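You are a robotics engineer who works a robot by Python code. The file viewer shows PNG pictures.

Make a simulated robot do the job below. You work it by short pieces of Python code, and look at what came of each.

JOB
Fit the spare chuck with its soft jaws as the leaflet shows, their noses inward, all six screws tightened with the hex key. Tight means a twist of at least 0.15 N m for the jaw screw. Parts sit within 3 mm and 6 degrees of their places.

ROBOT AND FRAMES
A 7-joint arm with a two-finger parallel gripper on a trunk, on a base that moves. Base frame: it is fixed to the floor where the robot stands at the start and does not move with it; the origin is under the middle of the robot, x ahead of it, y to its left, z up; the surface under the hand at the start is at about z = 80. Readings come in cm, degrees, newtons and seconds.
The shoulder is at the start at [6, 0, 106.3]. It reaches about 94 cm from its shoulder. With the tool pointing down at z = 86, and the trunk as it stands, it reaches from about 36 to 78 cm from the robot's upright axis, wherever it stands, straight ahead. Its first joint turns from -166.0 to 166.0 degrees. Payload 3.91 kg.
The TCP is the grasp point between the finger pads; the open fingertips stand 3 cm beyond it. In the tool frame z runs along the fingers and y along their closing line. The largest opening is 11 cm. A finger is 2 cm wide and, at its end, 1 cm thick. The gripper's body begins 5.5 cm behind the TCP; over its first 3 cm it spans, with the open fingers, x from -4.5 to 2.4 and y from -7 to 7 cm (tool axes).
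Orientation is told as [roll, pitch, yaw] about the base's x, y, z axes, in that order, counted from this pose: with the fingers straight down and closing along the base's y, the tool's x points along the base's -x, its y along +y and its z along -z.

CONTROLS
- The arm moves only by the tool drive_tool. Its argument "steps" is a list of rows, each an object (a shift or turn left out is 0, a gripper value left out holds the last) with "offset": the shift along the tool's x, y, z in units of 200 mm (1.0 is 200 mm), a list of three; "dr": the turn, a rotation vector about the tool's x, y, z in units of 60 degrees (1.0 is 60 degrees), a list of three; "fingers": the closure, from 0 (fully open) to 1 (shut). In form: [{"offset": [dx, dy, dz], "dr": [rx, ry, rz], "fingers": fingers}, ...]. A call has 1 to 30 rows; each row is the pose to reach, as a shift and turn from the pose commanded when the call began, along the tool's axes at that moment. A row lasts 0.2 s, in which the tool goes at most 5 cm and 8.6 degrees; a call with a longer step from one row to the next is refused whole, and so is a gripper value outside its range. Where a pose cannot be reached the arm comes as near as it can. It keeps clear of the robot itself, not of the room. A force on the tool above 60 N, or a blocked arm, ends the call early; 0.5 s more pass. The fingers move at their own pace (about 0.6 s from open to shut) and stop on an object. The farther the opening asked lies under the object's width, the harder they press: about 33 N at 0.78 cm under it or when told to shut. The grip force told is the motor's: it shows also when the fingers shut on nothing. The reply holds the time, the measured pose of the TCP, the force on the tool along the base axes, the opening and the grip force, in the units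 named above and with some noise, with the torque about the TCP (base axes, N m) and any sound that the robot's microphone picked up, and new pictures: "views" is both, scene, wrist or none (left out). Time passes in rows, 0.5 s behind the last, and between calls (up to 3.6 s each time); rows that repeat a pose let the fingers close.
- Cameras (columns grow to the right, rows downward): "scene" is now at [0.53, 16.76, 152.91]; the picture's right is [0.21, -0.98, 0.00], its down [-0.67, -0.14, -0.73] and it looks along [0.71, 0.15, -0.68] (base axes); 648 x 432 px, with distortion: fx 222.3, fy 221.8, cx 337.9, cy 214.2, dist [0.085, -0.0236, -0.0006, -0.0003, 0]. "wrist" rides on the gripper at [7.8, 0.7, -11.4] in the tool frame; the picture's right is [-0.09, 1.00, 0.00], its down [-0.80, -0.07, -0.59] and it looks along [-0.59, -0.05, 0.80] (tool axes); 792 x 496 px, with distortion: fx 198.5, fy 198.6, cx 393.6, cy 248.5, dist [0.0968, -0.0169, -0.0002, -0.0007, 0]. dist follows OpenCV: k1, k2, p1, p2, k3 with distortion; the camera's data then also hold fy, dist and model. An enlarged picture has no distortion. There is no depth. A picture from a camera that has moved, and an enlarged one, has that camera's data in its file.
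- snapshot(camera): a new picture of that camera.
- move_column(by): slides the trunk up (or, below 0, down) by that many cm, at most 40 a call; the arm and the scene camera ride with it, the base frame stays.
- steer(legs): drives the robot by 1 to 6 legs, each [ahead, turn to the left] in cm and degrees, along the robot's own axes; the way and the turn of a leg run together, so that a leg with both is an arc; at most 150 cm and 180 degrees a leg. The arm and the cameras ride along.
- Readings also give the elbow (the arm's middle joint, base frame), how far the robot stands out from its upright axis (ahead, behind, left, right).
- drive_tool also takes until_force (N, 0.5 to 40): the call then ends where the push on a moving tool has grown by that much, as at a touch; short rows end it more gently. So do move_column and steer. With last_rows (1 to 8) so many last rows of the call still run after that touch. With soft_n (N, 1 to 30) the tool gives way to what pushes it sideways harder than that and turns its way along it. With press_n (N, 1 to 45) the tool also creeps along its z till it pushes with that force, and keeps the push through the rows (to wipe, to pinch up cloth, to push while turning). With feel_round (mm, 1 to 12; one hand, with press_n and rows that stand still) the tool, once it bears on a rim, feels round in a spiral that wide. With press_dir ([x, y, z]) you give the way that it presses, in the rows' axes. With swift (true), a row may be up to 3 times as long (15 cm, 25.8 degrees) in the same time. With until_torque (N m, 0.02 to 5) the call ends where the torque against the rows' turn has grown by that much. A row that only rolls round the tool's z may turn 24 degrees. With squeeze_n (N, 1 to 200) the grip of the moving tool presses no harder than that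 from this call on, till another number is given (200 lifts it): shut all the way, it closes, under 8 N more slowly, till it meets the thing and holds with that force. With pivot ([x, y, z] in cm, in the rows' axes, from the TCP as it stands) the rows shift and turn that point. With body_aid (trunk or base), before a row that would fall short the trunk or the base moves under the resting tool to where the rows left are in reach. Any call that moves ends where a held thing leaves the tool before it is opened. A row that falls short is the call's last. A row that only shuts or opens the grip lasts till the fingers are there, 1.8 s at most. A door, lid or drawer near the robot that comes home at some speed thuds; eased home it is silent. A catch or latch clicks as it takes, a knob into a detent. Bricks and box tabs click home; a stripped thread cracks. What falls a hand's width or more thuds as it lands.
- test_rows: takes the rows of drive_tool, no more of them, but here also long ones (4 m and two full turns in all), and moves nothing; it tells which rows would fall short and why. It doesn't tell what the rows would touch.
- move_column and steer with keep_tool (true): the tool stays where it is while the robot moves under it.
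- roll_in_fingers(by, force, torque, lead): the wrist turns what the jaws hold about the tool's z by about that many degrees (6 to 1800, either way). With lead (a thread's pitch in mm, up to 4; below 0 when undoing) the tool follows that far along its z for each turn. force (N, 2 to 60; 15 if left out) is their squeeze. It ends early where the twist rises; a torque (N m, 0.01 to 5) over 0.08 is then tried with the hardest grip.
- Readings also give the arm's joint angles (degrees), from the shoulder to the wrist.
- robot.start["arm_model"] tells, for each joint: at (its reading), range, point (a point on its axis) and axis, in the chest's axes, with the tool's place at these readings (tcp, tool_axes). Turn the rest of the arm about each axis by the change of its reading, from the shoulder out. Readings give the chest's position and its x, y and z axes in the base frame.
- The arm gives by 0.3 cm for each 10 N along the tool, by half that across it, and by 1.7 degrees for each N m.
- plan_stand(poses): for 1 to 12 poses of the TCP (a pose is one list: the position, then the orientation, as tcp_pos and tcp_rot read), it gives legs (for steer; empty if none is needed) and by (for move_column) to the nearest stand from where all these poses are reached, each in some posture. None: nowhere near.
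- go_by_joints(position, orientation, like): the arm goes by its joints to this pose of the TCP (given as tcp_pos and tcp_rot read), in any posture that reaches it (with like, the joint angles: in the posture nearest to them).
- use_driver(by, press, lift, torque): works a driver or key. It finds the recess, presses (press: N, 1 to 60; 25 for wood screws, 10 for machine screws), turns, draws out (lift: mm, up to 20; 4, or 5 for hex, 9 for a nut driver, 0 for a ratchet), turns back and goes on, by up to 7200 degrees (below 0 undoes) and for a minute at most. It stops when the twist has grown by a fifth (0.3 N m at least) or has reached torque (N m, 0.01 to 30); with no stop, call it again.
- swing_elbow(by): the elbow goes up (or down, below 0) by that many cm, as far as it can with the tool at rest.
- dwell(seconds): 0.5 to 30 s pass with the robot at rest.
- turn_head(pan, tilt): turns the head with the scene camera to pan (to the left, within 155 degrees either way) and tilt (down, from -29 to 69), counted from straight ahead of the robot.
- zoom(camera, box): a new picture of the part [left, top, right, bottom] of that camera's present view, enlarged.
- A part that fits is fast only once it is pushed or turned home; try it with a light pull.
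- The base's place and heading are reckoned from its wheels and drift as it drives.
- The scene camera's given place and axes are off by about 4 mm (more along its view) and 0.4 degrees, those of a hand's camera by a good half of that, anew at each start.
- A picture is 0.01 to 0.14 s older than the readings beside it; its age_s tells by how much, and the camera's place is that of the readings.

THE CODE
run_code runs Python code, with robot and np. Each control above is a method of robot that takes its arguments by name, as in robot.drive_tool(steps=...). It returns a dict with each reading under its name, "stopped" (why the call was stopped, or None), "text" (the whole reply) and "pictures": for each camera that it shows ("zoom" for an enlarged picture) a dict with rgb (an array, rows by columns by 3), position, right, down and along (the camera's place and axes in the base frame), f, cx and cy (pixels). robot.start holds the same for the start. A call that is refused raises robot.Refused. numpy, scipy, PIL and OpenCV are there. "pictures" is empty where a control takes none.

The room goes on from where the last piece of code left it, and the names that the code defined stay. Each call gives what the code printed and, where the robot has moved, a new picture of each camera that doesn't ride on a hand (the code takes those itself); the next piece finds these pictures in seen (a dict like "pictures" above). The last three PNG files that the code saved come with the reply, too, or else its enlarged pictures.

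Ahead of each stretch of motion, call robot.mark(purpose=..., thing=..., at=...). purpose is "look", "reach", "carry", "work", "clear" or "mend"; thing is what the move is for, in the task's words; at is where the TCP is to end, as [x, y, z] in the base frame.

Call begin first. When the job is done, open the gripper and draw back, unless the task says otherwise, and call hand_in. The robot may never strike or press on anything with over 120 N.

Request:
begin()

```text
The code runs in /workdir/runs/start0.
clock: 0.0
tcp_pos: [46.9, -10.07, 117.73]
tcp_rot: [0.0, 0.0, 0.0]
force: [0.4, -0.8, -1.0]
wrist_torque: [-0.02, 0.0, 0.01]
finger_gap: 11.01
grasp_force: 0.0
joint angles: [22.0, 5.5, 8.8, 99.9, -0.9, 74.7, -13.0]
elbow: [13.01, -2.26, 143.76]
trunk travel left (down, up): [-50.8, 10.2]
robot x, y, heading: [0.14, -0.28, 0.3]
stands out: [51.5, 25.0, 25.9, 25.8]
chest position: [-0.01, -0.03, 106.41]
chest axes: [[1.0, 0.0, 0.0], [0.0, 1.0, 0.0], [0.0, 0.0, 1.0]]
head pan, tilt: [12.1, 43.2]
at 0 s; pictures: scene
```

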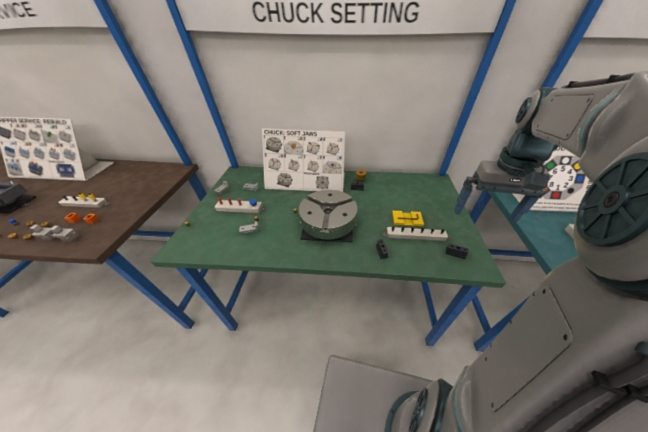

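```python
from PIL import Image
import json
print(robot.start.keys())
print(robot.start['arm_model'])
def save(p,name):
    Image.fromarray(np.asarray(p['rgb']).astype(np.uint8)).save(name)
def Z(cam,box,name=None):
    r=robot.zoom(camera=cam,box=box)
    p=r['pictures']['zoom']
    if name: save(p,name)
    return p
z1=Z('scene',[250,120,358,192],'leaf.png')
print({k:(v if k!='rgb' else v.shape) for k,v in z1.items()})
z2=Z('scene',[180,160,342,268],'left.png')
z3=Z('scene',[330,160,492,268],'right.png')
```

```text
dict_keys(['stopped', 'text', 'clock', 'tcp_pos', 'tcp_rot', 'force', 'wrist_torque', 'finger_gap', 'grasp_force', 'joint angles', 'elbow', 'trunk travel left (down, up)', 'robot x, y, heading', 'stands out', 'chest position', 'chest axes', 'head pan, tilt', 'pictures', 'arm_model'])
{'at': [22.01, 5.48, 8.78, 99.88, -0.86, 74.71, -13.04], 'range': [[-164.0, 164.0], [-84.0, 118.0], [-147.0, 147.0], [2.0, 147.0], [-164.0, 164.0], [-115.0, 115.0], [-172.0, 172.0]], 'point': [[6.0, 0.0, -15.99], [6.0, 0.0, 0.01], [7.01, -0.41, 11.35], [13.02, -2.22, 37.48], [24.51, -4.94, 38.17], [46.87, -10.12, 31.89], [46.87, -10.12, 24.89]], 'axis': [[0.0, 0.0, -1.0], [0.3747, 0.9271, 0.0001], [0.0885, -0.0358, 0.9954], [0.2294, 0.9732, 0.0146], [0.9397, -0.2176, -0.2638], [0.2256, 0.9742, 0.0001], [0.0, 0.0001, -1.0]], 'slides': [False, False, False, False, False, False, False], 'tcp': [46.87, -10.12, 11.39], 'tool_axes': [[-1.0, 0.0, 0.0], [0.0, 1.0, 0.0001], [0.0, 0.0001, -1.0]]}
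{'position': array([  0.53,  16.76, 152.91]), 'right': array([ 0.2088, -0.9779,  0.    ]), 'down': array([-0.6698, -0.1431, -0.7287]), 'along': array([ 0.7126,  0.1522, -0.6849]), 'f': 1348.7, 'cx': 526.1, 'cy': 566.7, 'age_s': 0.08, 'rgb': (436, 648, 3)}
at 0 s; pictures: leaf.png, left.png, right.png
```

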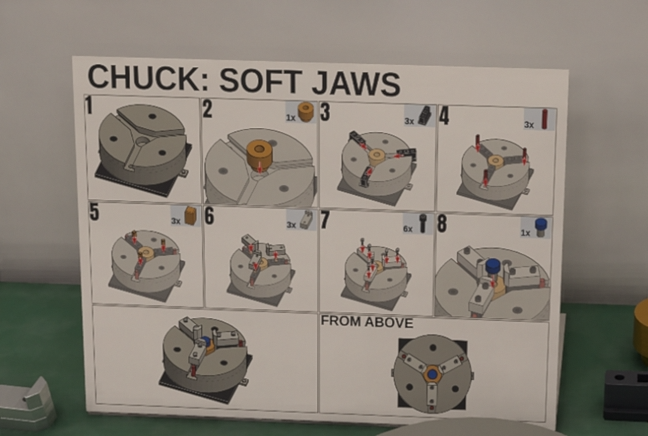

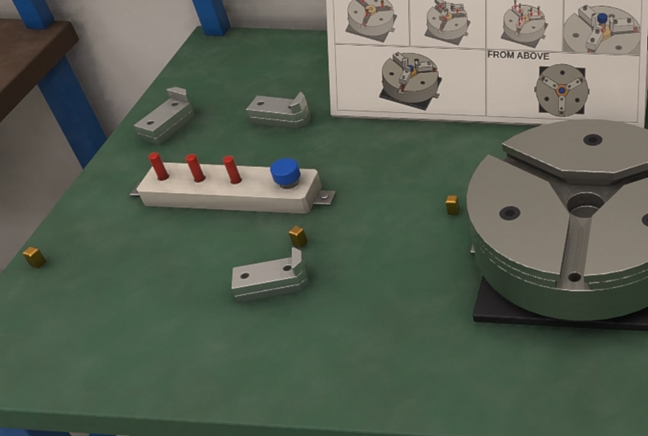

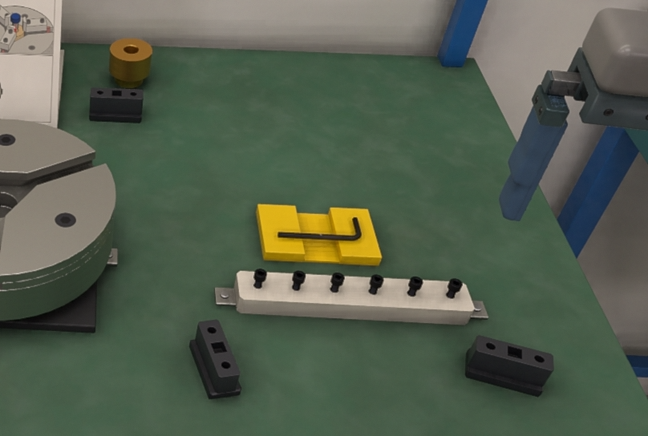

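```python
a=Z('scene',[262,134,306,172],'a.png')
b=Z('scene',[302,134,346,172],'b.png')
c=Z('scene',[268,166,346,193],'c.png')
print(a['rgb'].shape,a['f'])
```

```text
(436, 648, 3) 2580.5
at 0 s; pictures: a.png, b.png, c.png
```

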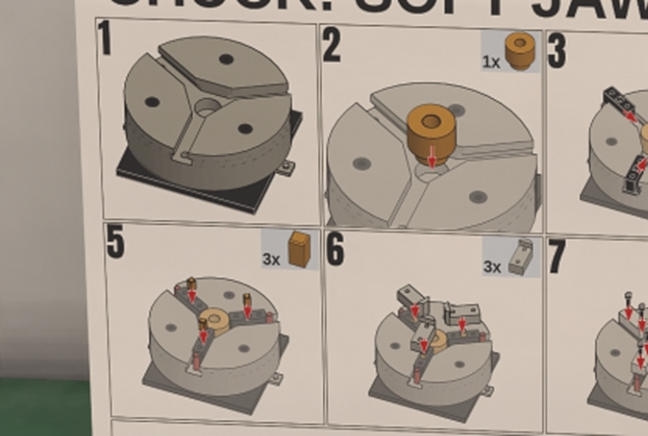

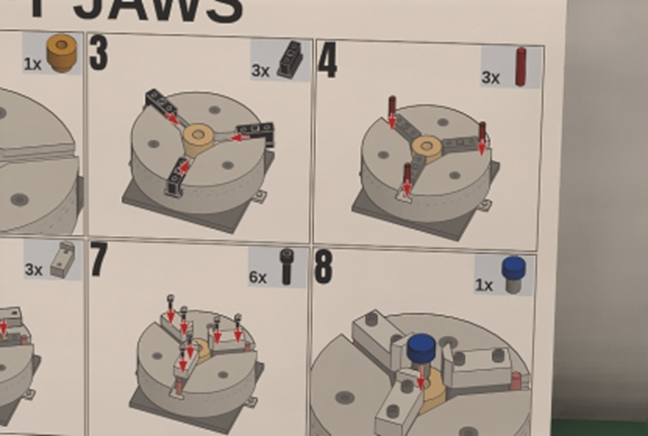

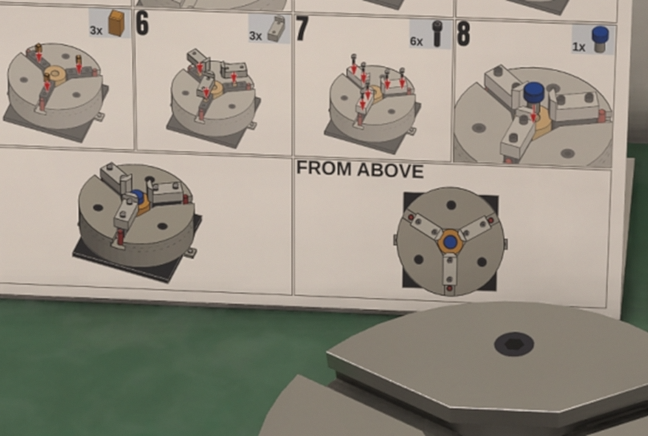

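```python
import cv2
from scipy.spatial.transform import Rotation as Rot
def ray(p,u,v):
    if 'dist' in p and p['dist'] is not None and np.any(np.array(p['dist'])!=0):
        K=np.array([[p['f'],0,p['cx']],[0,p.get('fy',p['f']),p['cy']],[0,0,1.]])
        q=cv2.undistortPointsIter(np.array([[[u,v]]],float),K,np.array(p['dist'],float),None,None,(cv2.TERM_CRITERIA_COUNT|cv2.TERM_CRITERIA_EPS,100,1e-9))[0,0]
    else:
        q=np.array([(u-p['cx'])/p['f'],(v-p['cy'])/p.get('fy',p['f'])])
    d=np.array(p['along'])+q[0]*np.array(p['right'])+q[1]*np.array(p['down'])
    return np.array(p['position'],float),d/np.linalg.norm(d)
def onz(p,u,v,z):
    o,d=ray(p,u,v); return o+d*(z-o[2])/d[2]
def proj(p,X):
    X=np.atleast_2d(np.array(X,float))-np.array(p['position'])
    c=np.stack([X@np.array(p['right']),X@np.array(p['down']),X@np.array(p['along'])],1)
    x=c[:,0]/c[:,2];y=c[:,1]/c[:,2]
    if 'dist' in p and p['dist'] is not None:
        k1,k2,p1,p2,k3=p['dist'];r2=x*x+y*y;k=1+k1*r2+k2*r2*r2+k3*r2**3
        x,y=x*k+2*p1*x*y+p2*(r2+2*x*x),y*k+p1*(r2+2*y*y)+2*p2*x*y
    return np.stack([p['cx']+p['f']*x,p['cy']+p.get('fy',p['f'])*y],1)
np.set_printoptions(precision=2,suppress=True,linewidth=160)
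w=robot.snapshot(camera='wrist')
print(w['text'])
w=w['pictures']['wrist']; save(w,'w.png')
print({k:(v if k!='rgb' else v.shape) for k,v in w.items()})
s=robot.start['pictures']['scene']
print({k:(v if k!='rgb' else v.shape) for k,v in s.items()})
for n,(u,v) in dict(FL=(152,264),FR=(504,283),BR=(448,175),BL=(229,167)).items(): print(n,onz(s,u,v,80))
for n,(u,v,z) in dict(jawA=(165,120,81.5),jawB=(278,108,81.5),jawC=(268,275,81.5),key1=(34,257,81),key2=(297,237,81),key3=(452,205,81),pin1=(156,156,85),pin3=(230,158,85),plug=(285,168,85),cc=(584,204,87)).items(): print(n,onz(z2,u,v,z))
for n,(u,v,z) in dict(bush=(130,48,84),m1=(116,94,82),m2=(218,347,82),m3=(515,352,82),hex=(320,236,82),s1=(260,272,84),s6=(455,283,84)).items(): print(n,onz(z3,u,v,z))
```

```text
taken
{'position': array([ 39.26,  -9.39, 129.09]), 'right': array([0.09, 1.  , 0.  ]), 'down': array([ 0.8 , -0.07,  0.6 ]), 'along': array([ 0.59, -0.05, -0.8 ]), 'f': 198.5, 'cx': 393.6, 'cy': 248.5, 'fy': 198.6, 'dist': array([ 0.1 , -0.02, -0.  , -0.  ,  0.  ]), 'model': 'radial', 'age_s': 0.094, 'rgb': (496, 792, 3)}
{'position': array([  0.53,  16.76, 152.91]), 'right': array([ 0.21, -0.98,  0.  ]), 'down': array([-0.67, -0.14, -0.73]), 'along': array([ 0.71,  0.15, -0.68]), 'f': 222.3, 'cx': 337.9, 'cy': 214.2, 'fy': 221.8, 'dist': array([ 0.09, -0.02, -0.  , -0.  ,  0.  ]), 'model': 'radial', 'age_s': 0.08, 'rgb': (432, 648, 3)}
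FL [35.37 94.93 80.  ]
FR [ 54.09 -31.08  80.  ]
BR [121.83 -22.06  80.  ]
BL [103.33 105.72  80.  ]
jawA [80.74 95.47 81.5 ]
jawB [86.27 82.27 81.5 ]
jawC [58.03 68.62 81.5 ]
key1 [55.51 95.85 81.  ]
key2 [64.58 68.66 81.  ]
key3 [73.42 53.23 81.  ]
pin1 [70.22 88.61 85.  ]
pin3 [71.71 79.81 85.  ]
plug [71.38 72.55 85.  ]
cc [70.48 36.2  87.  ]
bush [109.06  26.72  84.  ]
m1 [100.55  27.31  82.  ]
m2 [59.79 11.   82.  ]
m3 [ 65.32 -17.89  82.  ]
hex [78.18  0.81 82.  ]
s1 [69.12  7.51 84.  ]
s6 [ 71.76 -12.35  84.  ]
at 0 s; pictures: w.png
```

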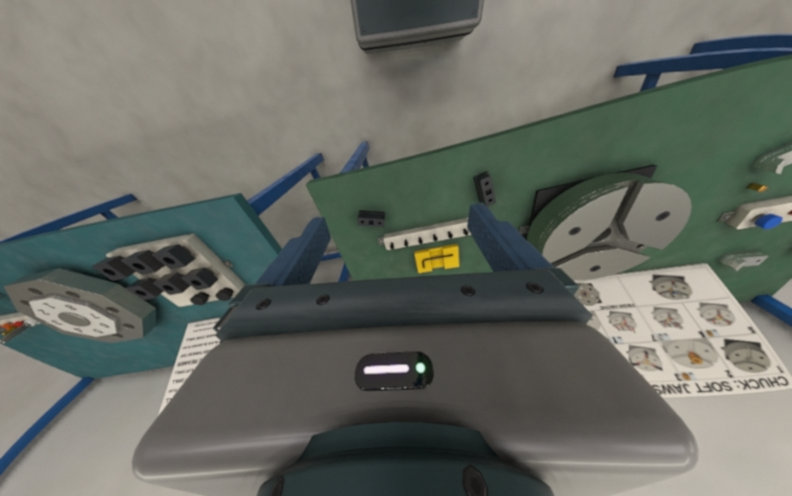

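```python
a1=Z('scene',[290,182,368,246],'a.png')
b1=Z('wrist',[510,155,710,290],'b.png')
c1=Z('wrist',[345,160,510,285],'c.png')
print(a1['f'],b1['f'],c1['f'],b1['rgb'].shape)
```

```text
1515.3 763.2 804.0 (498, 792, 3)
at 0 s; pictures: a.png, b.png, c.png
```

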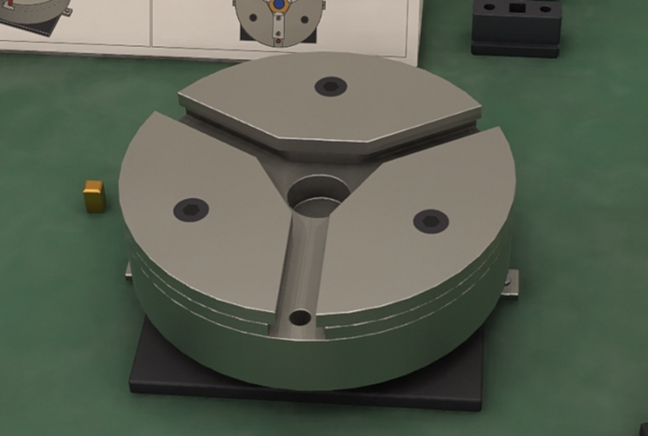

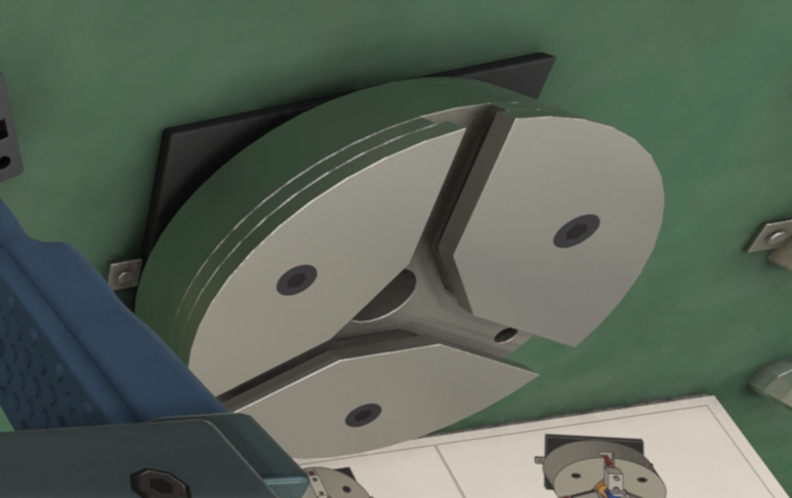

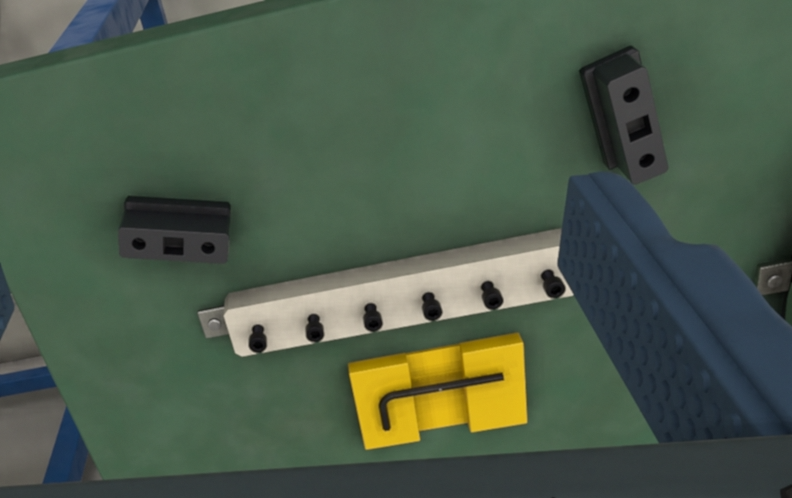

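```python
a2=Z('scene',[338,164,383,196],'a.png')
b2=Z('scene',[382,205,452,252],'b.png')
c2=Z('scene',[208,178,282,240],'c.png')
```

```text
at 0 s; pictures: a.png, b.png, c.png
```

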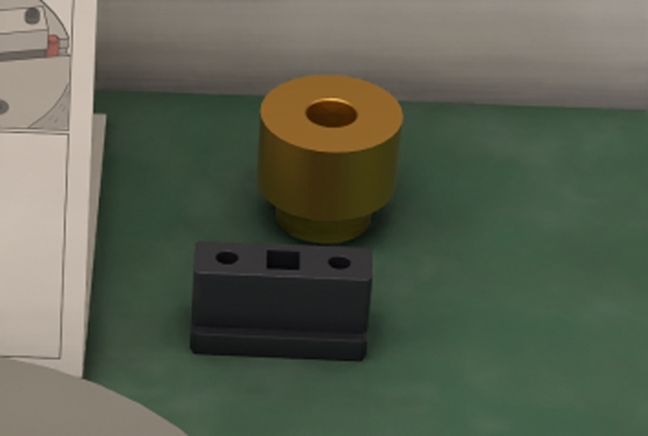

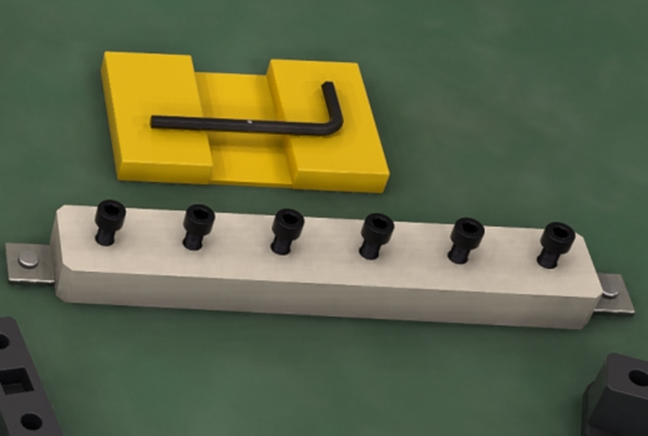

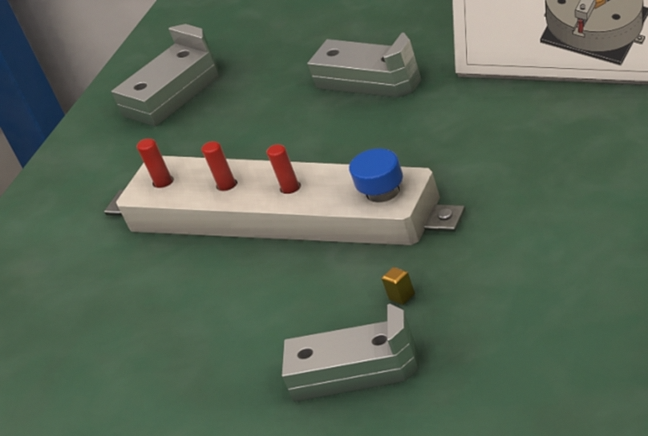

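```python
def tri(obs):
    A=np.zeros((3,3));b=np.zeros(3);rs=[]
    for p,u,v in obs:
        o,d=ray(p,u,v);M=np.eye(3)-np.outer(d,d);A+=M;b+=M@o;rs.append((o,M))
    X=np.linalg.solve(A,b)
    return X,max(np.linalg.norm(M@(X-o)) for o,M in rs)
L={'boltR':((430,221),(296,280)),'boltL':((191,210),(576,230)),'boltB':((331,86),(363,414)),'plFR':((482,402),(165,130)),'plFL':((130,383),(555,56)),'sL1':((156,111),(576,346)),'sL2':((178,93),(538,374)),'sF1':((276,313),(514,118)),'sF2':((318,315),(466,128))}
T={}
for k,(p,q) in L.items():
    X,e=tri([(a1,*p),(b1,*q)]);T[k]=X;print(k,X,round(e,2))
for k,(p,q) in {'s1':((110,208),(553,288)),'s6':((558,231),(258,343)),'hexL':((152,122),(502,377)),'hexS':((328,83),(387,428)),'tab':((611,292),(215,323)),'yel':((105,52),(526,423))}.items():
    X,e=tri([(b2,*p),(c1,*q)]);T[k]=X;print(k,X,round(e,2))
for k,(p,q) in {'m3':((515,352),(173,246)),'m2':((218,347),(638,127))}.items():
    X,e=tri([(z3,*p),(c1,*q)]);T[k]=X;print(k,X,round(e,2))
print(tri([(s,504,283),(w,308,182)]))
cc=(T['boltR']+T['boltL']+T['boltB'])/3;print(cc,[np.linalg.norm(T[k]-cc) for k in ['boltR','boltL','boltB','sL1','sL2','sF1','sF2']])
print(np.degrees(np.arctan2(*(T['boltB']-cc)[1::-1])))
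for ps in ([[109,26.7,84,0,0,0]],[[109,26.7,84,0,0,0],[70.5,36.2,92,0,0,0]],[[109,26.7,84,0,0,0],[70.5,36.2,92,0,0,0],[65,-18,84,0,0,0],[55,34,90,0,0,0]]):
    r=robot.plan_stand(poses=ps);print(r['text'])
```

```text
boltR [67.1  28.13 89.51] 0.11
boltL [64.84 42.64 89.69] 0.14
boltB [78.6  37.1  89.68] 0.15
plFR [60.89 23.43 80.5 ] 0.1
plFL [57.7  45.17 81.02] 0.16
sL1 [73.54 47.75 89.81] 0.2
sL2 [75.94 47.02 89.59] 0.21
sF1 [57.62 35.31 89.57] 0.11
sF2 [57.87 32.9  89.72] 0.14
s1 [69.52  7.4  83.45] 0.1
s6 [ 72.35 -12.64  83.4 ] 0.13
hexL [78.66  5.28 80.99] 0.12
hexS [83.14 -3.4  81.1 ] 0.01
tab [ 72.61 -16.    79.91] 0.03
yel [83.83  7.71 80.67] 0.14
m3 [ 64.34 -17.47  82.99] 0.09
m2 [58.77 11.07 83.16] 0.05
(array([ 53.68, -30.93,  80.51]), np.float64(0.18361666300950863))
[70.18 35.95 89.63] [np.float64(8.414473457709178), np.float64(8.554543840213604), np.float64(8.50092768538566), np.float64(12.266004723782679), np.float64(12.477377636446215), np.float64(12.574898127208163), np.float64(12.680932455591655)]
7.7278588302770785
legs: [[0.0, 8.1], [53.03, 0.0], [0.0, 6.9]]
by: -20.0
legs: [[0.0, 26.6], [50.31, 0.0], [0.0, -26.6]]
by: -20.0
legs: [[0.0, 18.4], [47.43, 0.0], [0.0, -18.4]]
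by: -20.0
at 0 s; pictures: scene
```

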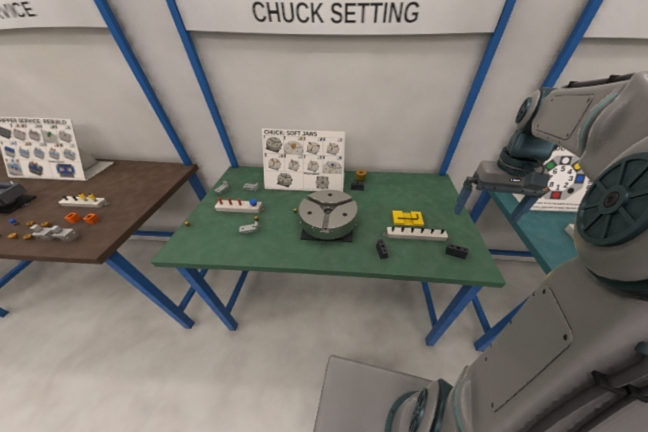

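```python
robot.mark(purpose='look',thing="the robot's trunk and the room under the table",at=[46.9,-10.07,117.73])
r=robot.turn_head(pan=-20,tilt=69)
print(r['text'])
h1=r['pictures']['scene']
print({k:(v if k!='rgb' else v.shape) for k,v in h1.items()})
zz=Z('scene',[250,130,648,432],'a.png')
```

```text
clock: 1.4
tcp_pos: [46.9, -10.07, 117.73]
tcp_rot: [0.0, 0.0, 0.0]
force: [0.4, 0.2, -0.8]
wrist_torque: [0.02, 0.01, -0.02]
finger_gap: 11.01
grasp_force: 0.1
joint angles: [22.0, 5.5, 8.8, 99.9, -0.9, 74.7, -13.0]
elbow: [13.01, -2.26, 143.76]
trunk travel left (down, up): [-50.8, 10.2]
robot x, y, heading: [0.14, -0.28, 0.3]
stands out: [51.5, 25.0, 25.8, 25.8]
chest position: [-0.01, -0.03, 106.41]
chest axes: [[1.0, 0.0, 0.0], [0.0, 1.0, 0.0], [0.0, 0.0, 1.0]]
head pan, tilt: [-19.9, 68.7]
{'position': array([ -2.35,  13.09, 149.74]), 'right': array([-0.34, -0.94,  0.  ]), 'down': array([-0.88,  0.32, -0.36]), 'along': array([ 0.34, -0.12, -0.93]), 'f': 222.3, 'cx': 337.9, 'cy': 214.2, 'fy': 221.8, 'dist': array([ 0.09, -0.02, -0.  , -0.  ,  0.  ]), 'model': 'radial', 'age_s': 0.085, 'rgb': (432, 648, 3)}
at 1 s; pictures: scene, a.png
```

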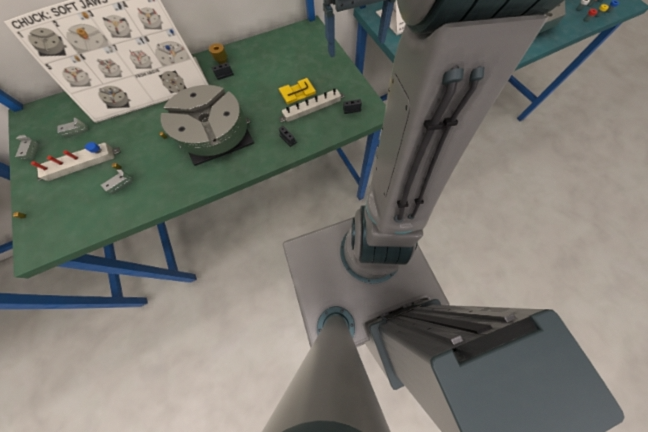

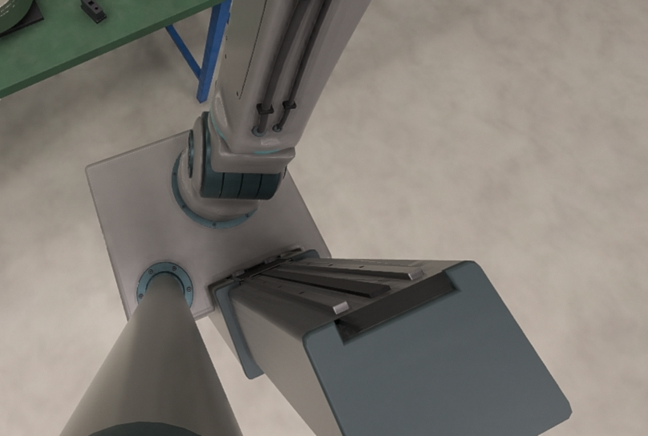

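```python
print(tri([(s,330,356),(h1,283,242)]))
print(tri([(s,330,356),(h1,283,242),(w,478,22)]))
for z in (70,73,75,80):
    print(z,onz(h1,283,242,z),onz(h1,309,349,z),onz(s,330,356,z),onz(w,478,22,z),onz(w,357,42,z))
zz=Z('wrist',[330,0,510,80],'a.png')
print(robot.snapshot(camera='wrist')['pictures']['wrist']['position'])
```

```text
(array([15.93, 21.76, 92.74]), np.float64(0.17126784497769176))
(array([28.9 , 23.76, 42.37]), np.float64(8.209796314527887))
70 [23.4  25.05 70.  ] [-11.69  25.83  70.  ] [21.59 23.82 70.  ] [30.66  7.66 70.  ] [ 30.94 -15.93  70.  ]
73 [22.43 24.6  73.  ] [-11.34  25.35  73.  ] [20.82 23.56 73.  ] [31.1  6.8 73. ] [ 31.36 -15.6   73.  ]
75 [21.78 24.3  75.  ] [-11.11  25.03  75.  ] [20.32 23.39 75.  ] [31.39  6.22 75.  ] [ 31.64 -15.38  75.  ]
80 [20.17 23.55 80.  ] [-10.52  24.23  80.  ] [19.05 22.97 80.  ] [32.12  4.78 80.  ] [ 32.35 -14.82  80.  ]
[ 39.26  -9.39 129.09]
at 1 s; pictures: a.png
```

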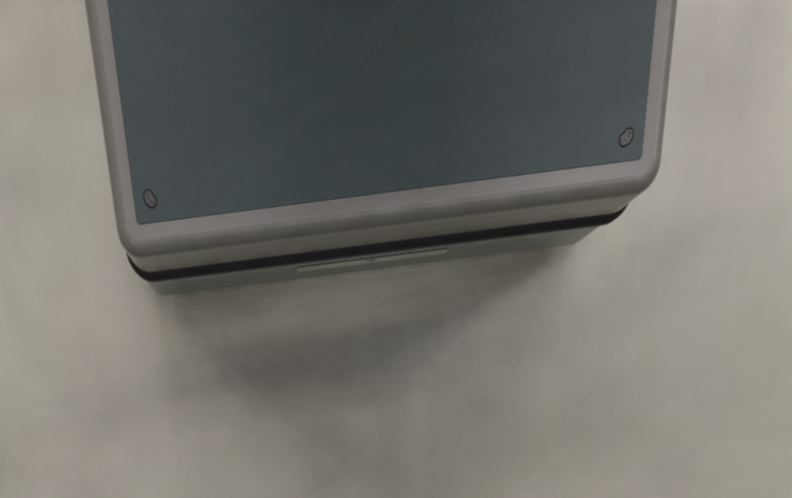

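```python
from scipy.optimize import least_squares
for uv in [(283,242),(309,349),(415,245),(448,305),(355,219)]: print(uv,onz(h1,*uv,90.4))
th0=np.radians(8.0);C0=np.array([70.18,35.95])
def toT(X):
    d=np.array(X[:2])-C0;c,s_=np.cos(th0),np.sin(th0)
    return np.array([c*d[0]+s_*d[1],-s_*d[0]+c*d[1]]+list(X[2:]))
def fromT(X):
    c,s_=np.cos(th0),np.sin(th0)
    return np.array([C0[0]+c*X[0]-s_*X[1],C0[1]+s_*X[0]+c*X[1]]+list(X[2:]))
print('legs',[toT(onz(s,u,v,0)) for u,v in [(233,330),(431,345)]],toT(onz(h1,143,304,0)),toT(onz(h1,192,279,0)),toT(onz(h1,362,197,0)))
print('legtop',toT(tri([(s,186,269),(h1,66,262)])[0]),toT(onz(s,186,269,76)),toT(onz(s,471,287,76)))
print('edge',toT(onz(s,152,264,79.9)),toT(onz(s,504,283,79.9)),toT(onz(h1,17,276,79.9)),toT(onz(h1,383,122,79.9)))
print('leaflet',toT(onz(z1,88,415,79.9)),toT(onz(z3,56,122,79.9)),toT(onz(z3,64,52,79.9)))
print('bush',[toT(onz(a2,u,v,85.6)) for u,v in [(331,113),(260,113),(403,116)]],toT(onz(a2,323,222,79.9)),a2['f'])
print('m1',[toT(onz(a2,u,v,83.1)) for u,v in [(227,257),(339,263),(194,272),(372,278)]],toT(onz(a2,191,352,79.9)))
am=robot.start['arm_model']
AT=np.array(am['at']);PT=np.array(am['point']);AX=np.array(am['axis']);RG=np.array(am['range']);TCP0=np.array(am['tcp']);R0=np.array(am['tool_axes']).T
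def fk(q,full=False):
    R=np.eye(3);t=np.zeros(3);pts=[]
    for i in range(7):
        pts.append(R@PT[i]+t)
        Ri=Rot.from_rotvec(AX[i]/np.linalg.norm(AX[i])*np.radians(q[i]-AT[i])).as_matrix()
        t=t+R@(PT[i]-Ri@PT[i]);R=R@Ri
    return (R@TCP0+t,R@R0,pts) if full else (R@TCP0+t,R@R0)
RD=np.diag([-1.,1,-1])
def Rrpy(rpy): return Rot.from_euler('xyz',rpy,degrees=True).as_matrix()@RD
def rpyR(R): return Rot.from_matrix(R@RD.T).as_euler('xyz',degrees=True)
def ik(p,R,q0):
    def f(q):
        a,b=fk(q);return np.r_[a-p,Rot.from_matrix(b@R.T).as_rotvec()*30,(q[2])*0.001]
    r=least_squares(f,np.clip(q0,RG[:,0]+.1,RG[:,1]-.1),bounds=(RG[:,0],RG[:,1]));return r.x,np.linalg.norm(r.fun[:6])
for z in (84,88,94,100,106):
    print(z,[(d,round(ik(np.array([d,0,z-106.4]),RD,np.array([0,20,0,100,0,60,0]))[0][3]),round(ik(np.array([d,0,z-106.4]),RD,np.array([0,20,0,100,0,60,0]))[1],1)) for d in (30,33,36,40,70,74,76,78)])
```

```text
(283, 242) [16.81 21.99 90.4 ]
(309, 349) [-9.3  22.57 90.4 ]
(415, 245) [  3.91 -11.25  90.4 ]
(448, 305) [-11.83 -11.71  90.4 ]
(355, 219) [16.33  1.15 90.4 ]
legs [array([-20.9,  60.7,   0. ]), array([-20.78, -62.1 ,   0.  ])] [-20.04  89.77   0.  ] [-19.3   61.75   0.  ] [-19.75 -62.15   0.  ]
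legtop [-35.56  39.93  92.54] [-25.33  53.16  76.  ] [-25.47 -54.84  76.  ]
edge [-26.2   63.35  79.9 ] [-25.19 -64.21  79.9 ] [-25.04  64.17  79.9 ] [-24.79 -59.3   79.9 ]
leaflet [22.9  36.83 79.9 ] [24.86 -4.93 79.9 ] [41.93 -5.16 79.9 ]
bush [array([ 34.36, -14.54,  85.6 ]), array([ 34.16, -11.67,  85.6 ]), array([ 34.34, -17.44,  85.6 ])] [ 34.95 -14.61  79.9 ] 3034.4
m1 [array([ 27.59, -10.59,  83.1 ]), array([ 27.5, -15. ,  83.1]), array([26.49, -9.32, 83.1 ]), array([ 26.58, -16.28,  83.1 ])] [25.55 -9.35 79.9 ]
84 [(30, 147, np.float64(3.3)), (33, 147, np.float64(0.9)), (36, 144, np.float64(0.0)), (40, 137, np.float64(0.0)), (70, 70, np.float64(0.0)), (74, 56, np.float64(0.0)), (76, 47, np.float64(0.0)), (78, 34, np.float64(0.0))]
88 [(30, 147, np.float64(3.3)), (33, 147, np.float64(0.9)), (36, 144, np.float64(0.0)), (40, 137, np.float64(0.0)), (70, 70, np.float64(0.0)), (74, 56, np.float64(0.0)), (76, 47, np.float64(0.0)), (78, 34, np.float64(0.0))]
94 [(30, 147, np.float64(2.3)), (33, 147, np.float64(0.0)), (36, 142, np.float64(0.0)), (40, 135, np.float64(0.0)), (70, 69, np.float64(0.0)), (74, 54, np.float64(0.0)), (76, 44, np.float64(0.0)), (78, 30, np.float64(0.0))]
100 [(30, 147, np.float64(0.2)), (33, 143, np.float64(0.0)), (36, 138, np.float64(0.0)), (40, 132, np.float64(0.0)), (70, 65, np.float64(0.0)), (74, 50, np.float64(0.0)), (76, 39, np.float64(0.0)), (78, 15, np.float64(0.0))]
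106 [(30, 142, np.float64(0.0)), (33, 137, np.float64(0.0)), (36, 133, np.float64(0.0)), (40, 127, np.float64(0.0)), (70, 60, np.float64(0.0)), (74, 42, np.float64(0.0)), (76, 26, np.float64(0.0)), (78, 12, np.float64(1.1))]
at 1 s; pictures: none, as the robot has not moved
```

```python
cur=r
LOG=[]
def upd(r,show=True):
    global cur
    cur=r;LOG.append({k:v for k,v in r.items() if k!='pictures'})
    if show:
        print('t',r.get('clock'),'pos',r.get('tcp_pos'),'rot',r.get('tcp_rot'),'F',r.get('force'),'T',r.get('wrist_torque'),'gap',r.get('finger_gap'),'gf',r.get('grasp_force'),'q',r.get('joint angles'),'chz',r['chest position'][2],'STOP:',r.get('stopped'))
        known=('clock','tcp_pos','tcp_rot','force:','wrist_torque','finger_gap','grasp_force','joint angles','elbow','trunk travel','robot x','stands out','chest ','head pan')
        ex=[l for l in r['text'].split('\n') if not l.startswith(known)]
        if ex: print('  >>',' | '.join(ex))
    return r
def pose(): return np.array(cur['tcp_pos'],float),Rrpy(cur['tcp_rot'])
def legs_to(xy,h):
    x,y,a=cur['robot x, y, heading'];d=np.array(xy)-[x,y];b=np.degrees(np.arctan2(d[1],d[0]))
    wr=lambda t:(t+180)%360-180
    return [[0,round(wr(b-a),1)],[round(float(np.linalg.norm(d)),1),0],[0,round(wr(h-b),1)]]
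tgt=fromT([-39,3]);L=legs_to(tgt,8);print(tgt,L)
robot.mark(purpose='reach',thing='the brass bush',at=[float(tgt[0]+47.8),float(tgt[1]-3.4),121.7])
upd(robot.move_column(by=4))
r=upd(robot.steer(legs=[[float(a),float(b)] for a,b in L]))
print(r['robot x, y, heading'],r['chest position'],r['chest axes'])
w=robot.snapshot(camera='wrist')['pictures']['wrist'];save(w,'w.png')
```

```text
[31.14 33.49] [[0, np.float64(47.1)], [45.8, 0], [0, np.float64(-39.4)]]
t 2.5 pos [46.99, -10.06, 121.68] rot [0.0, 0.0, 0.0] F [0.6, 0.0, -1.0] T [0.0, 0.01, 0.0] gap 11.01 gf 0.0 q [21.9, 5.5, 8.7, 99.9, -0.9, 74.7, -13.0] chz 110.34 STOP: None
t 9.3 pos [79.35, 30.8, 121.76] rot [-0.1, 0.0, 7.9] F [1.3, 0.5, -0.7] T [0.0, -0.02, 0.0] gap 11.01 gf 0.0 q [22.0, 5.5, 8.7, 99.8, -0.8, 74.7, -13.1] chz 110.29 STOP: None
[31.83, 33.84, 7.9] [31.47, 34.26, 110.29] [[0.9902, 0.1397, -0.0001], [-0.1397, 0.9902, -0.0001], [0.0, 0.0001, 1.0]]
at 9 s; pictures: scene, w.png
```

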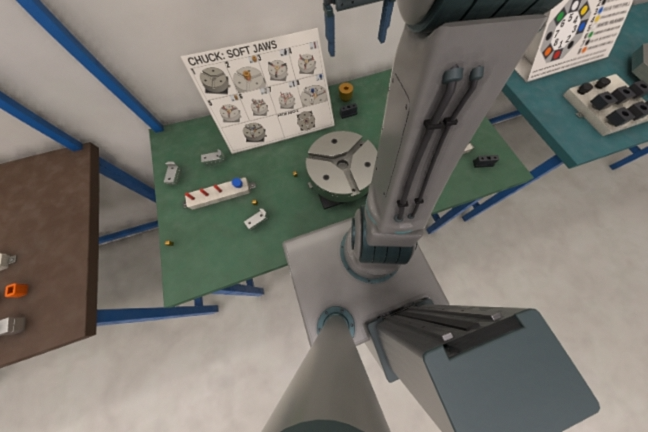

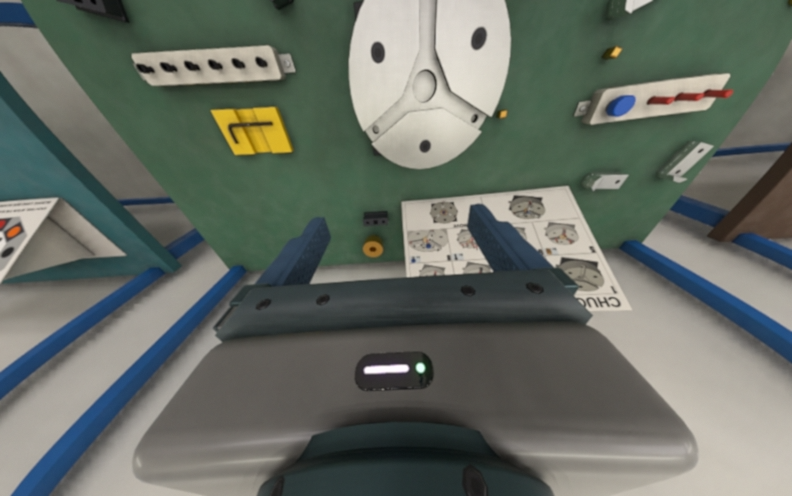

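```python
PIC={}
def shot(cam,box,key,name=None):
    p=Z(cam,[int(round(b)) for b in box]);p=dict(p);p['cam']=cam;p['tcp']=pose();PIC[key]=p
    if name: save(p,name)
    return p
def full(cam,key=None,name=None):
    p=dict(robot.snapshot(camera=cam)['pictures'][cam]);p['cam']=cam;p['tcp']=pose()
    if key: PIC[key]=p
    if name: save(p,name)
    return p
shot('scene',[228,48,330,116],'lf1','a.png')
shot('wrist',[400,195,480,258],'lf2','b.png')
shot('wrist',[490,185,610,260],'lf3','c.png')
```

```text
at 9 s; pictures: a.png, b.png, c.png
```

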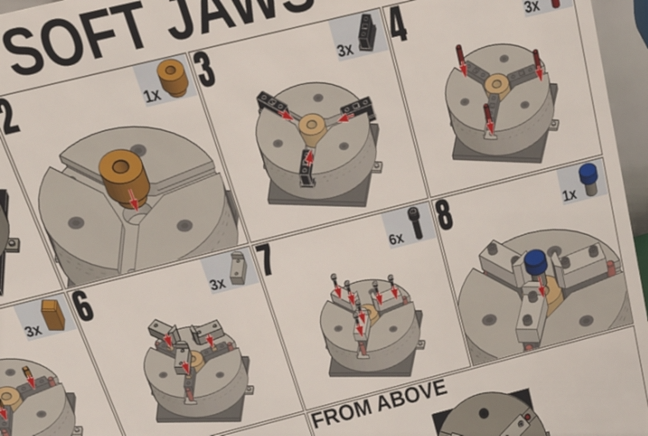

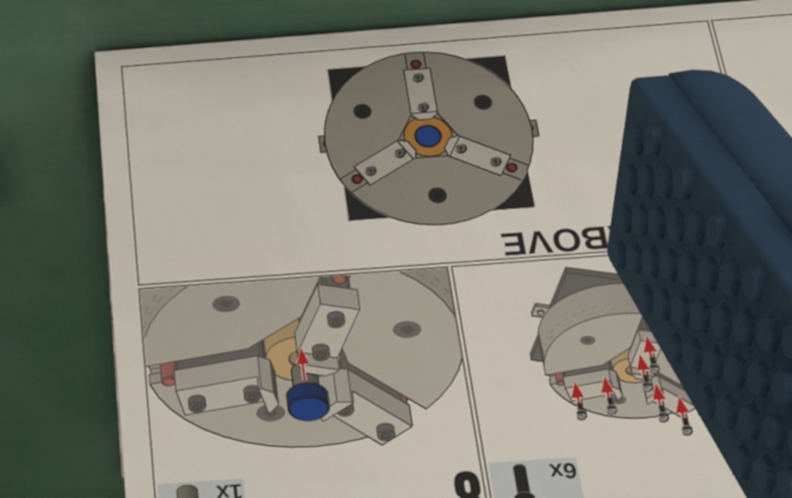

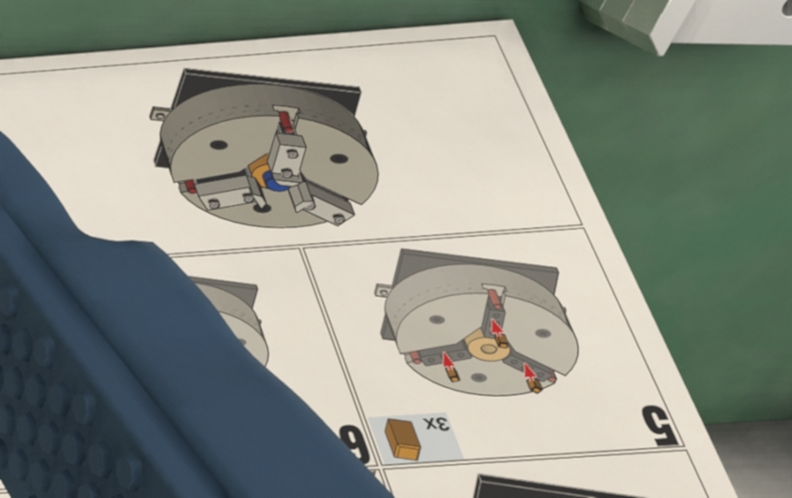

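```python
shot('wrist',[340,40,520,175],'A0c','a.png')
shot('wrist',[330,195,430,265],'A0b','b.png')
shot('scene',[310,76,384,124],'A0sb','c.png')
```

```text
at 9 s; pictures: a.png, b.png, c.png
```

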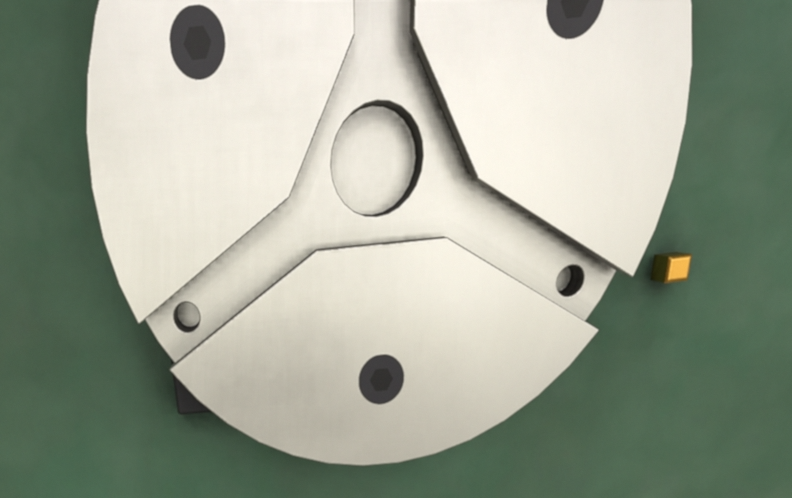

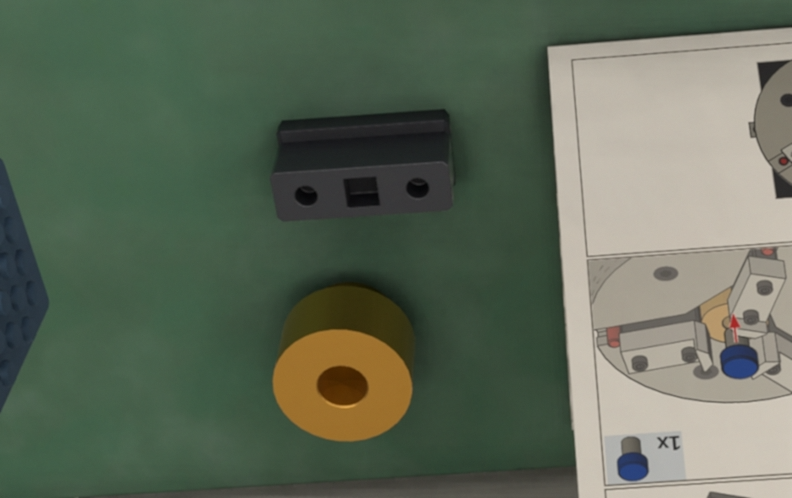

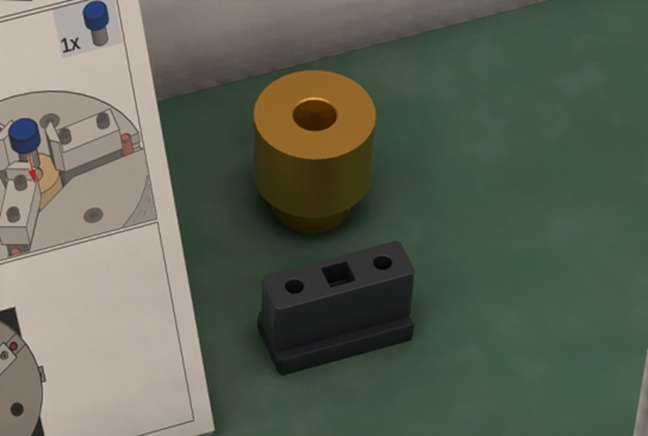

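```python
shot('wrist',[345,0,515,106],'A0c2','a.png')
shot('scene',[298,124,388,210],'A0sc','b.png')
shot('wrist',[200,95,305,165],'A0hex','c.png')
P=PIC
print('bush top',tri([(P['A0b'],342.5,385),(P['A0sb'],315,114.5)]))
print('m1 h',tri([(P['A0b'],306,195),(P['A0sb'],382.5,263)]),tri([(P['A0b'],417.5,187.5),(P['A0sb'],294,286.5)]))
print([onz(P['A0b'],u,v,86.3) for u,v in [(273,385),(412,385)]])
for k in ['A0c','A0c2','A0sc','A0b']: print(k,P[k]['f'],P[k]['position'])
```

```text
bush top (array([108.86,  25.96,  83.83]), np.float64(0.19717880780275782))
m1 h (array([100.31,  24.51,  82.53]), np.float64(0.2316342539032888)) (array([99.75, 28.97, 82.52]), np.float64(0.20676859998132702))
[array([107.03,  23.17,  86.3 ]), array([106.73,  28.87,  86.3 ])]
A0c 805.6 [ 71.77  30.36 133.11]
A0c2 980.2 [ 71.77  30.36 133.11]
A0sc 1141.5 [ 27.35  46.85 153.71]
A0b 1422.2 [ 71.77  30.36 133.11]
at 9 s; pictures: a.png, b.png, c.png
```

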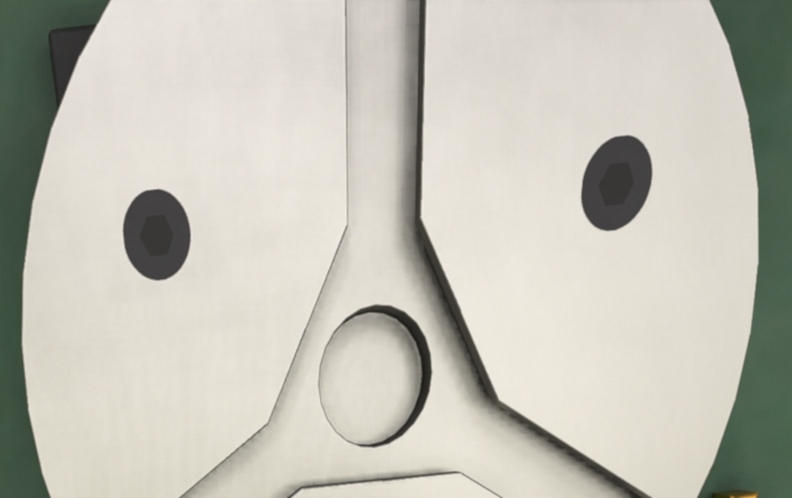

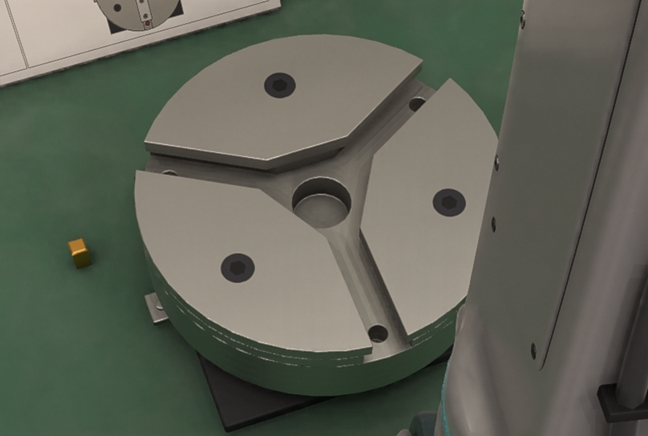

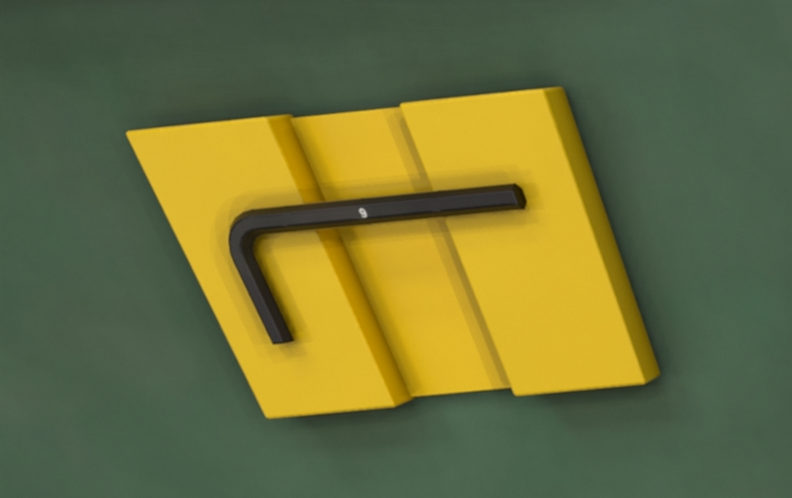

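```python
sA=full('scene','sA')
print('leaf TR',toT(tri([(s,345,131),(sA,318,28)])[0]),tri([(s,345,131),(sA,318,28)])[1],'TL',toT(tri([(s,262,128),(sA,181,56)])[0]))
print('leaf BR',toT(onz(P['A0b'],548,46,80)),toT(onz(P['A0sb'],213,430,80)))
im=Image.fromarray(s['rgb'].astype(np.uint8)).crop((440,60,648,240)).resize((1040,900),Image.BICUBIC)
from PIL import ImageDraw
d=ImageDraw.Draw(im)
Wc=np.array([46.87,-10.12,138.3]);ax6=np.array([0.2256,0.9742,0])
for k in range(-8,9,2):
    u,v=proj(s,Wc+k*ax6)[0];u=(u+.5-440)*5;v=(v+.5-60)*5;d.ellipse([u-3,v-3,u+3,v+3],fill='red');d.text((u,v+4),str(k),fill='yellow')
T0=np.array([46.9,-10.07,117.73])
for X in [(0,5.5,3),(0,-5.5,3),(0,0,0),(2.4,7,-5.5),(-4.5,7,-5.5),(2.4,-7,-5.5),(2.4,7,-8.5),(7.8,.7,-11.4),(0,0,-13.5)]:
    u,v=proj(s,T0+RD@np.array(X))[0];u=(u+.5-440)*5;v=(v+.5-60)*5;d.ellipse([u-3,v-3,u+3,v+3],fill='lime');d.text((u,v+4),str(X),fill='white')
im.save('a.png')
shot('scene',[300,0,420,70],'hand','b.png')
```

```text
leaf TR [ 37.73  -5.08 106.73] 0.001707475793872017 TL [ 38.49  36.7  106.43]
leaf BR [23.7  -5.58 80.  ] [23.88 -5.15 80.  ]
at 9 s; pictures: a.png, b.png
```

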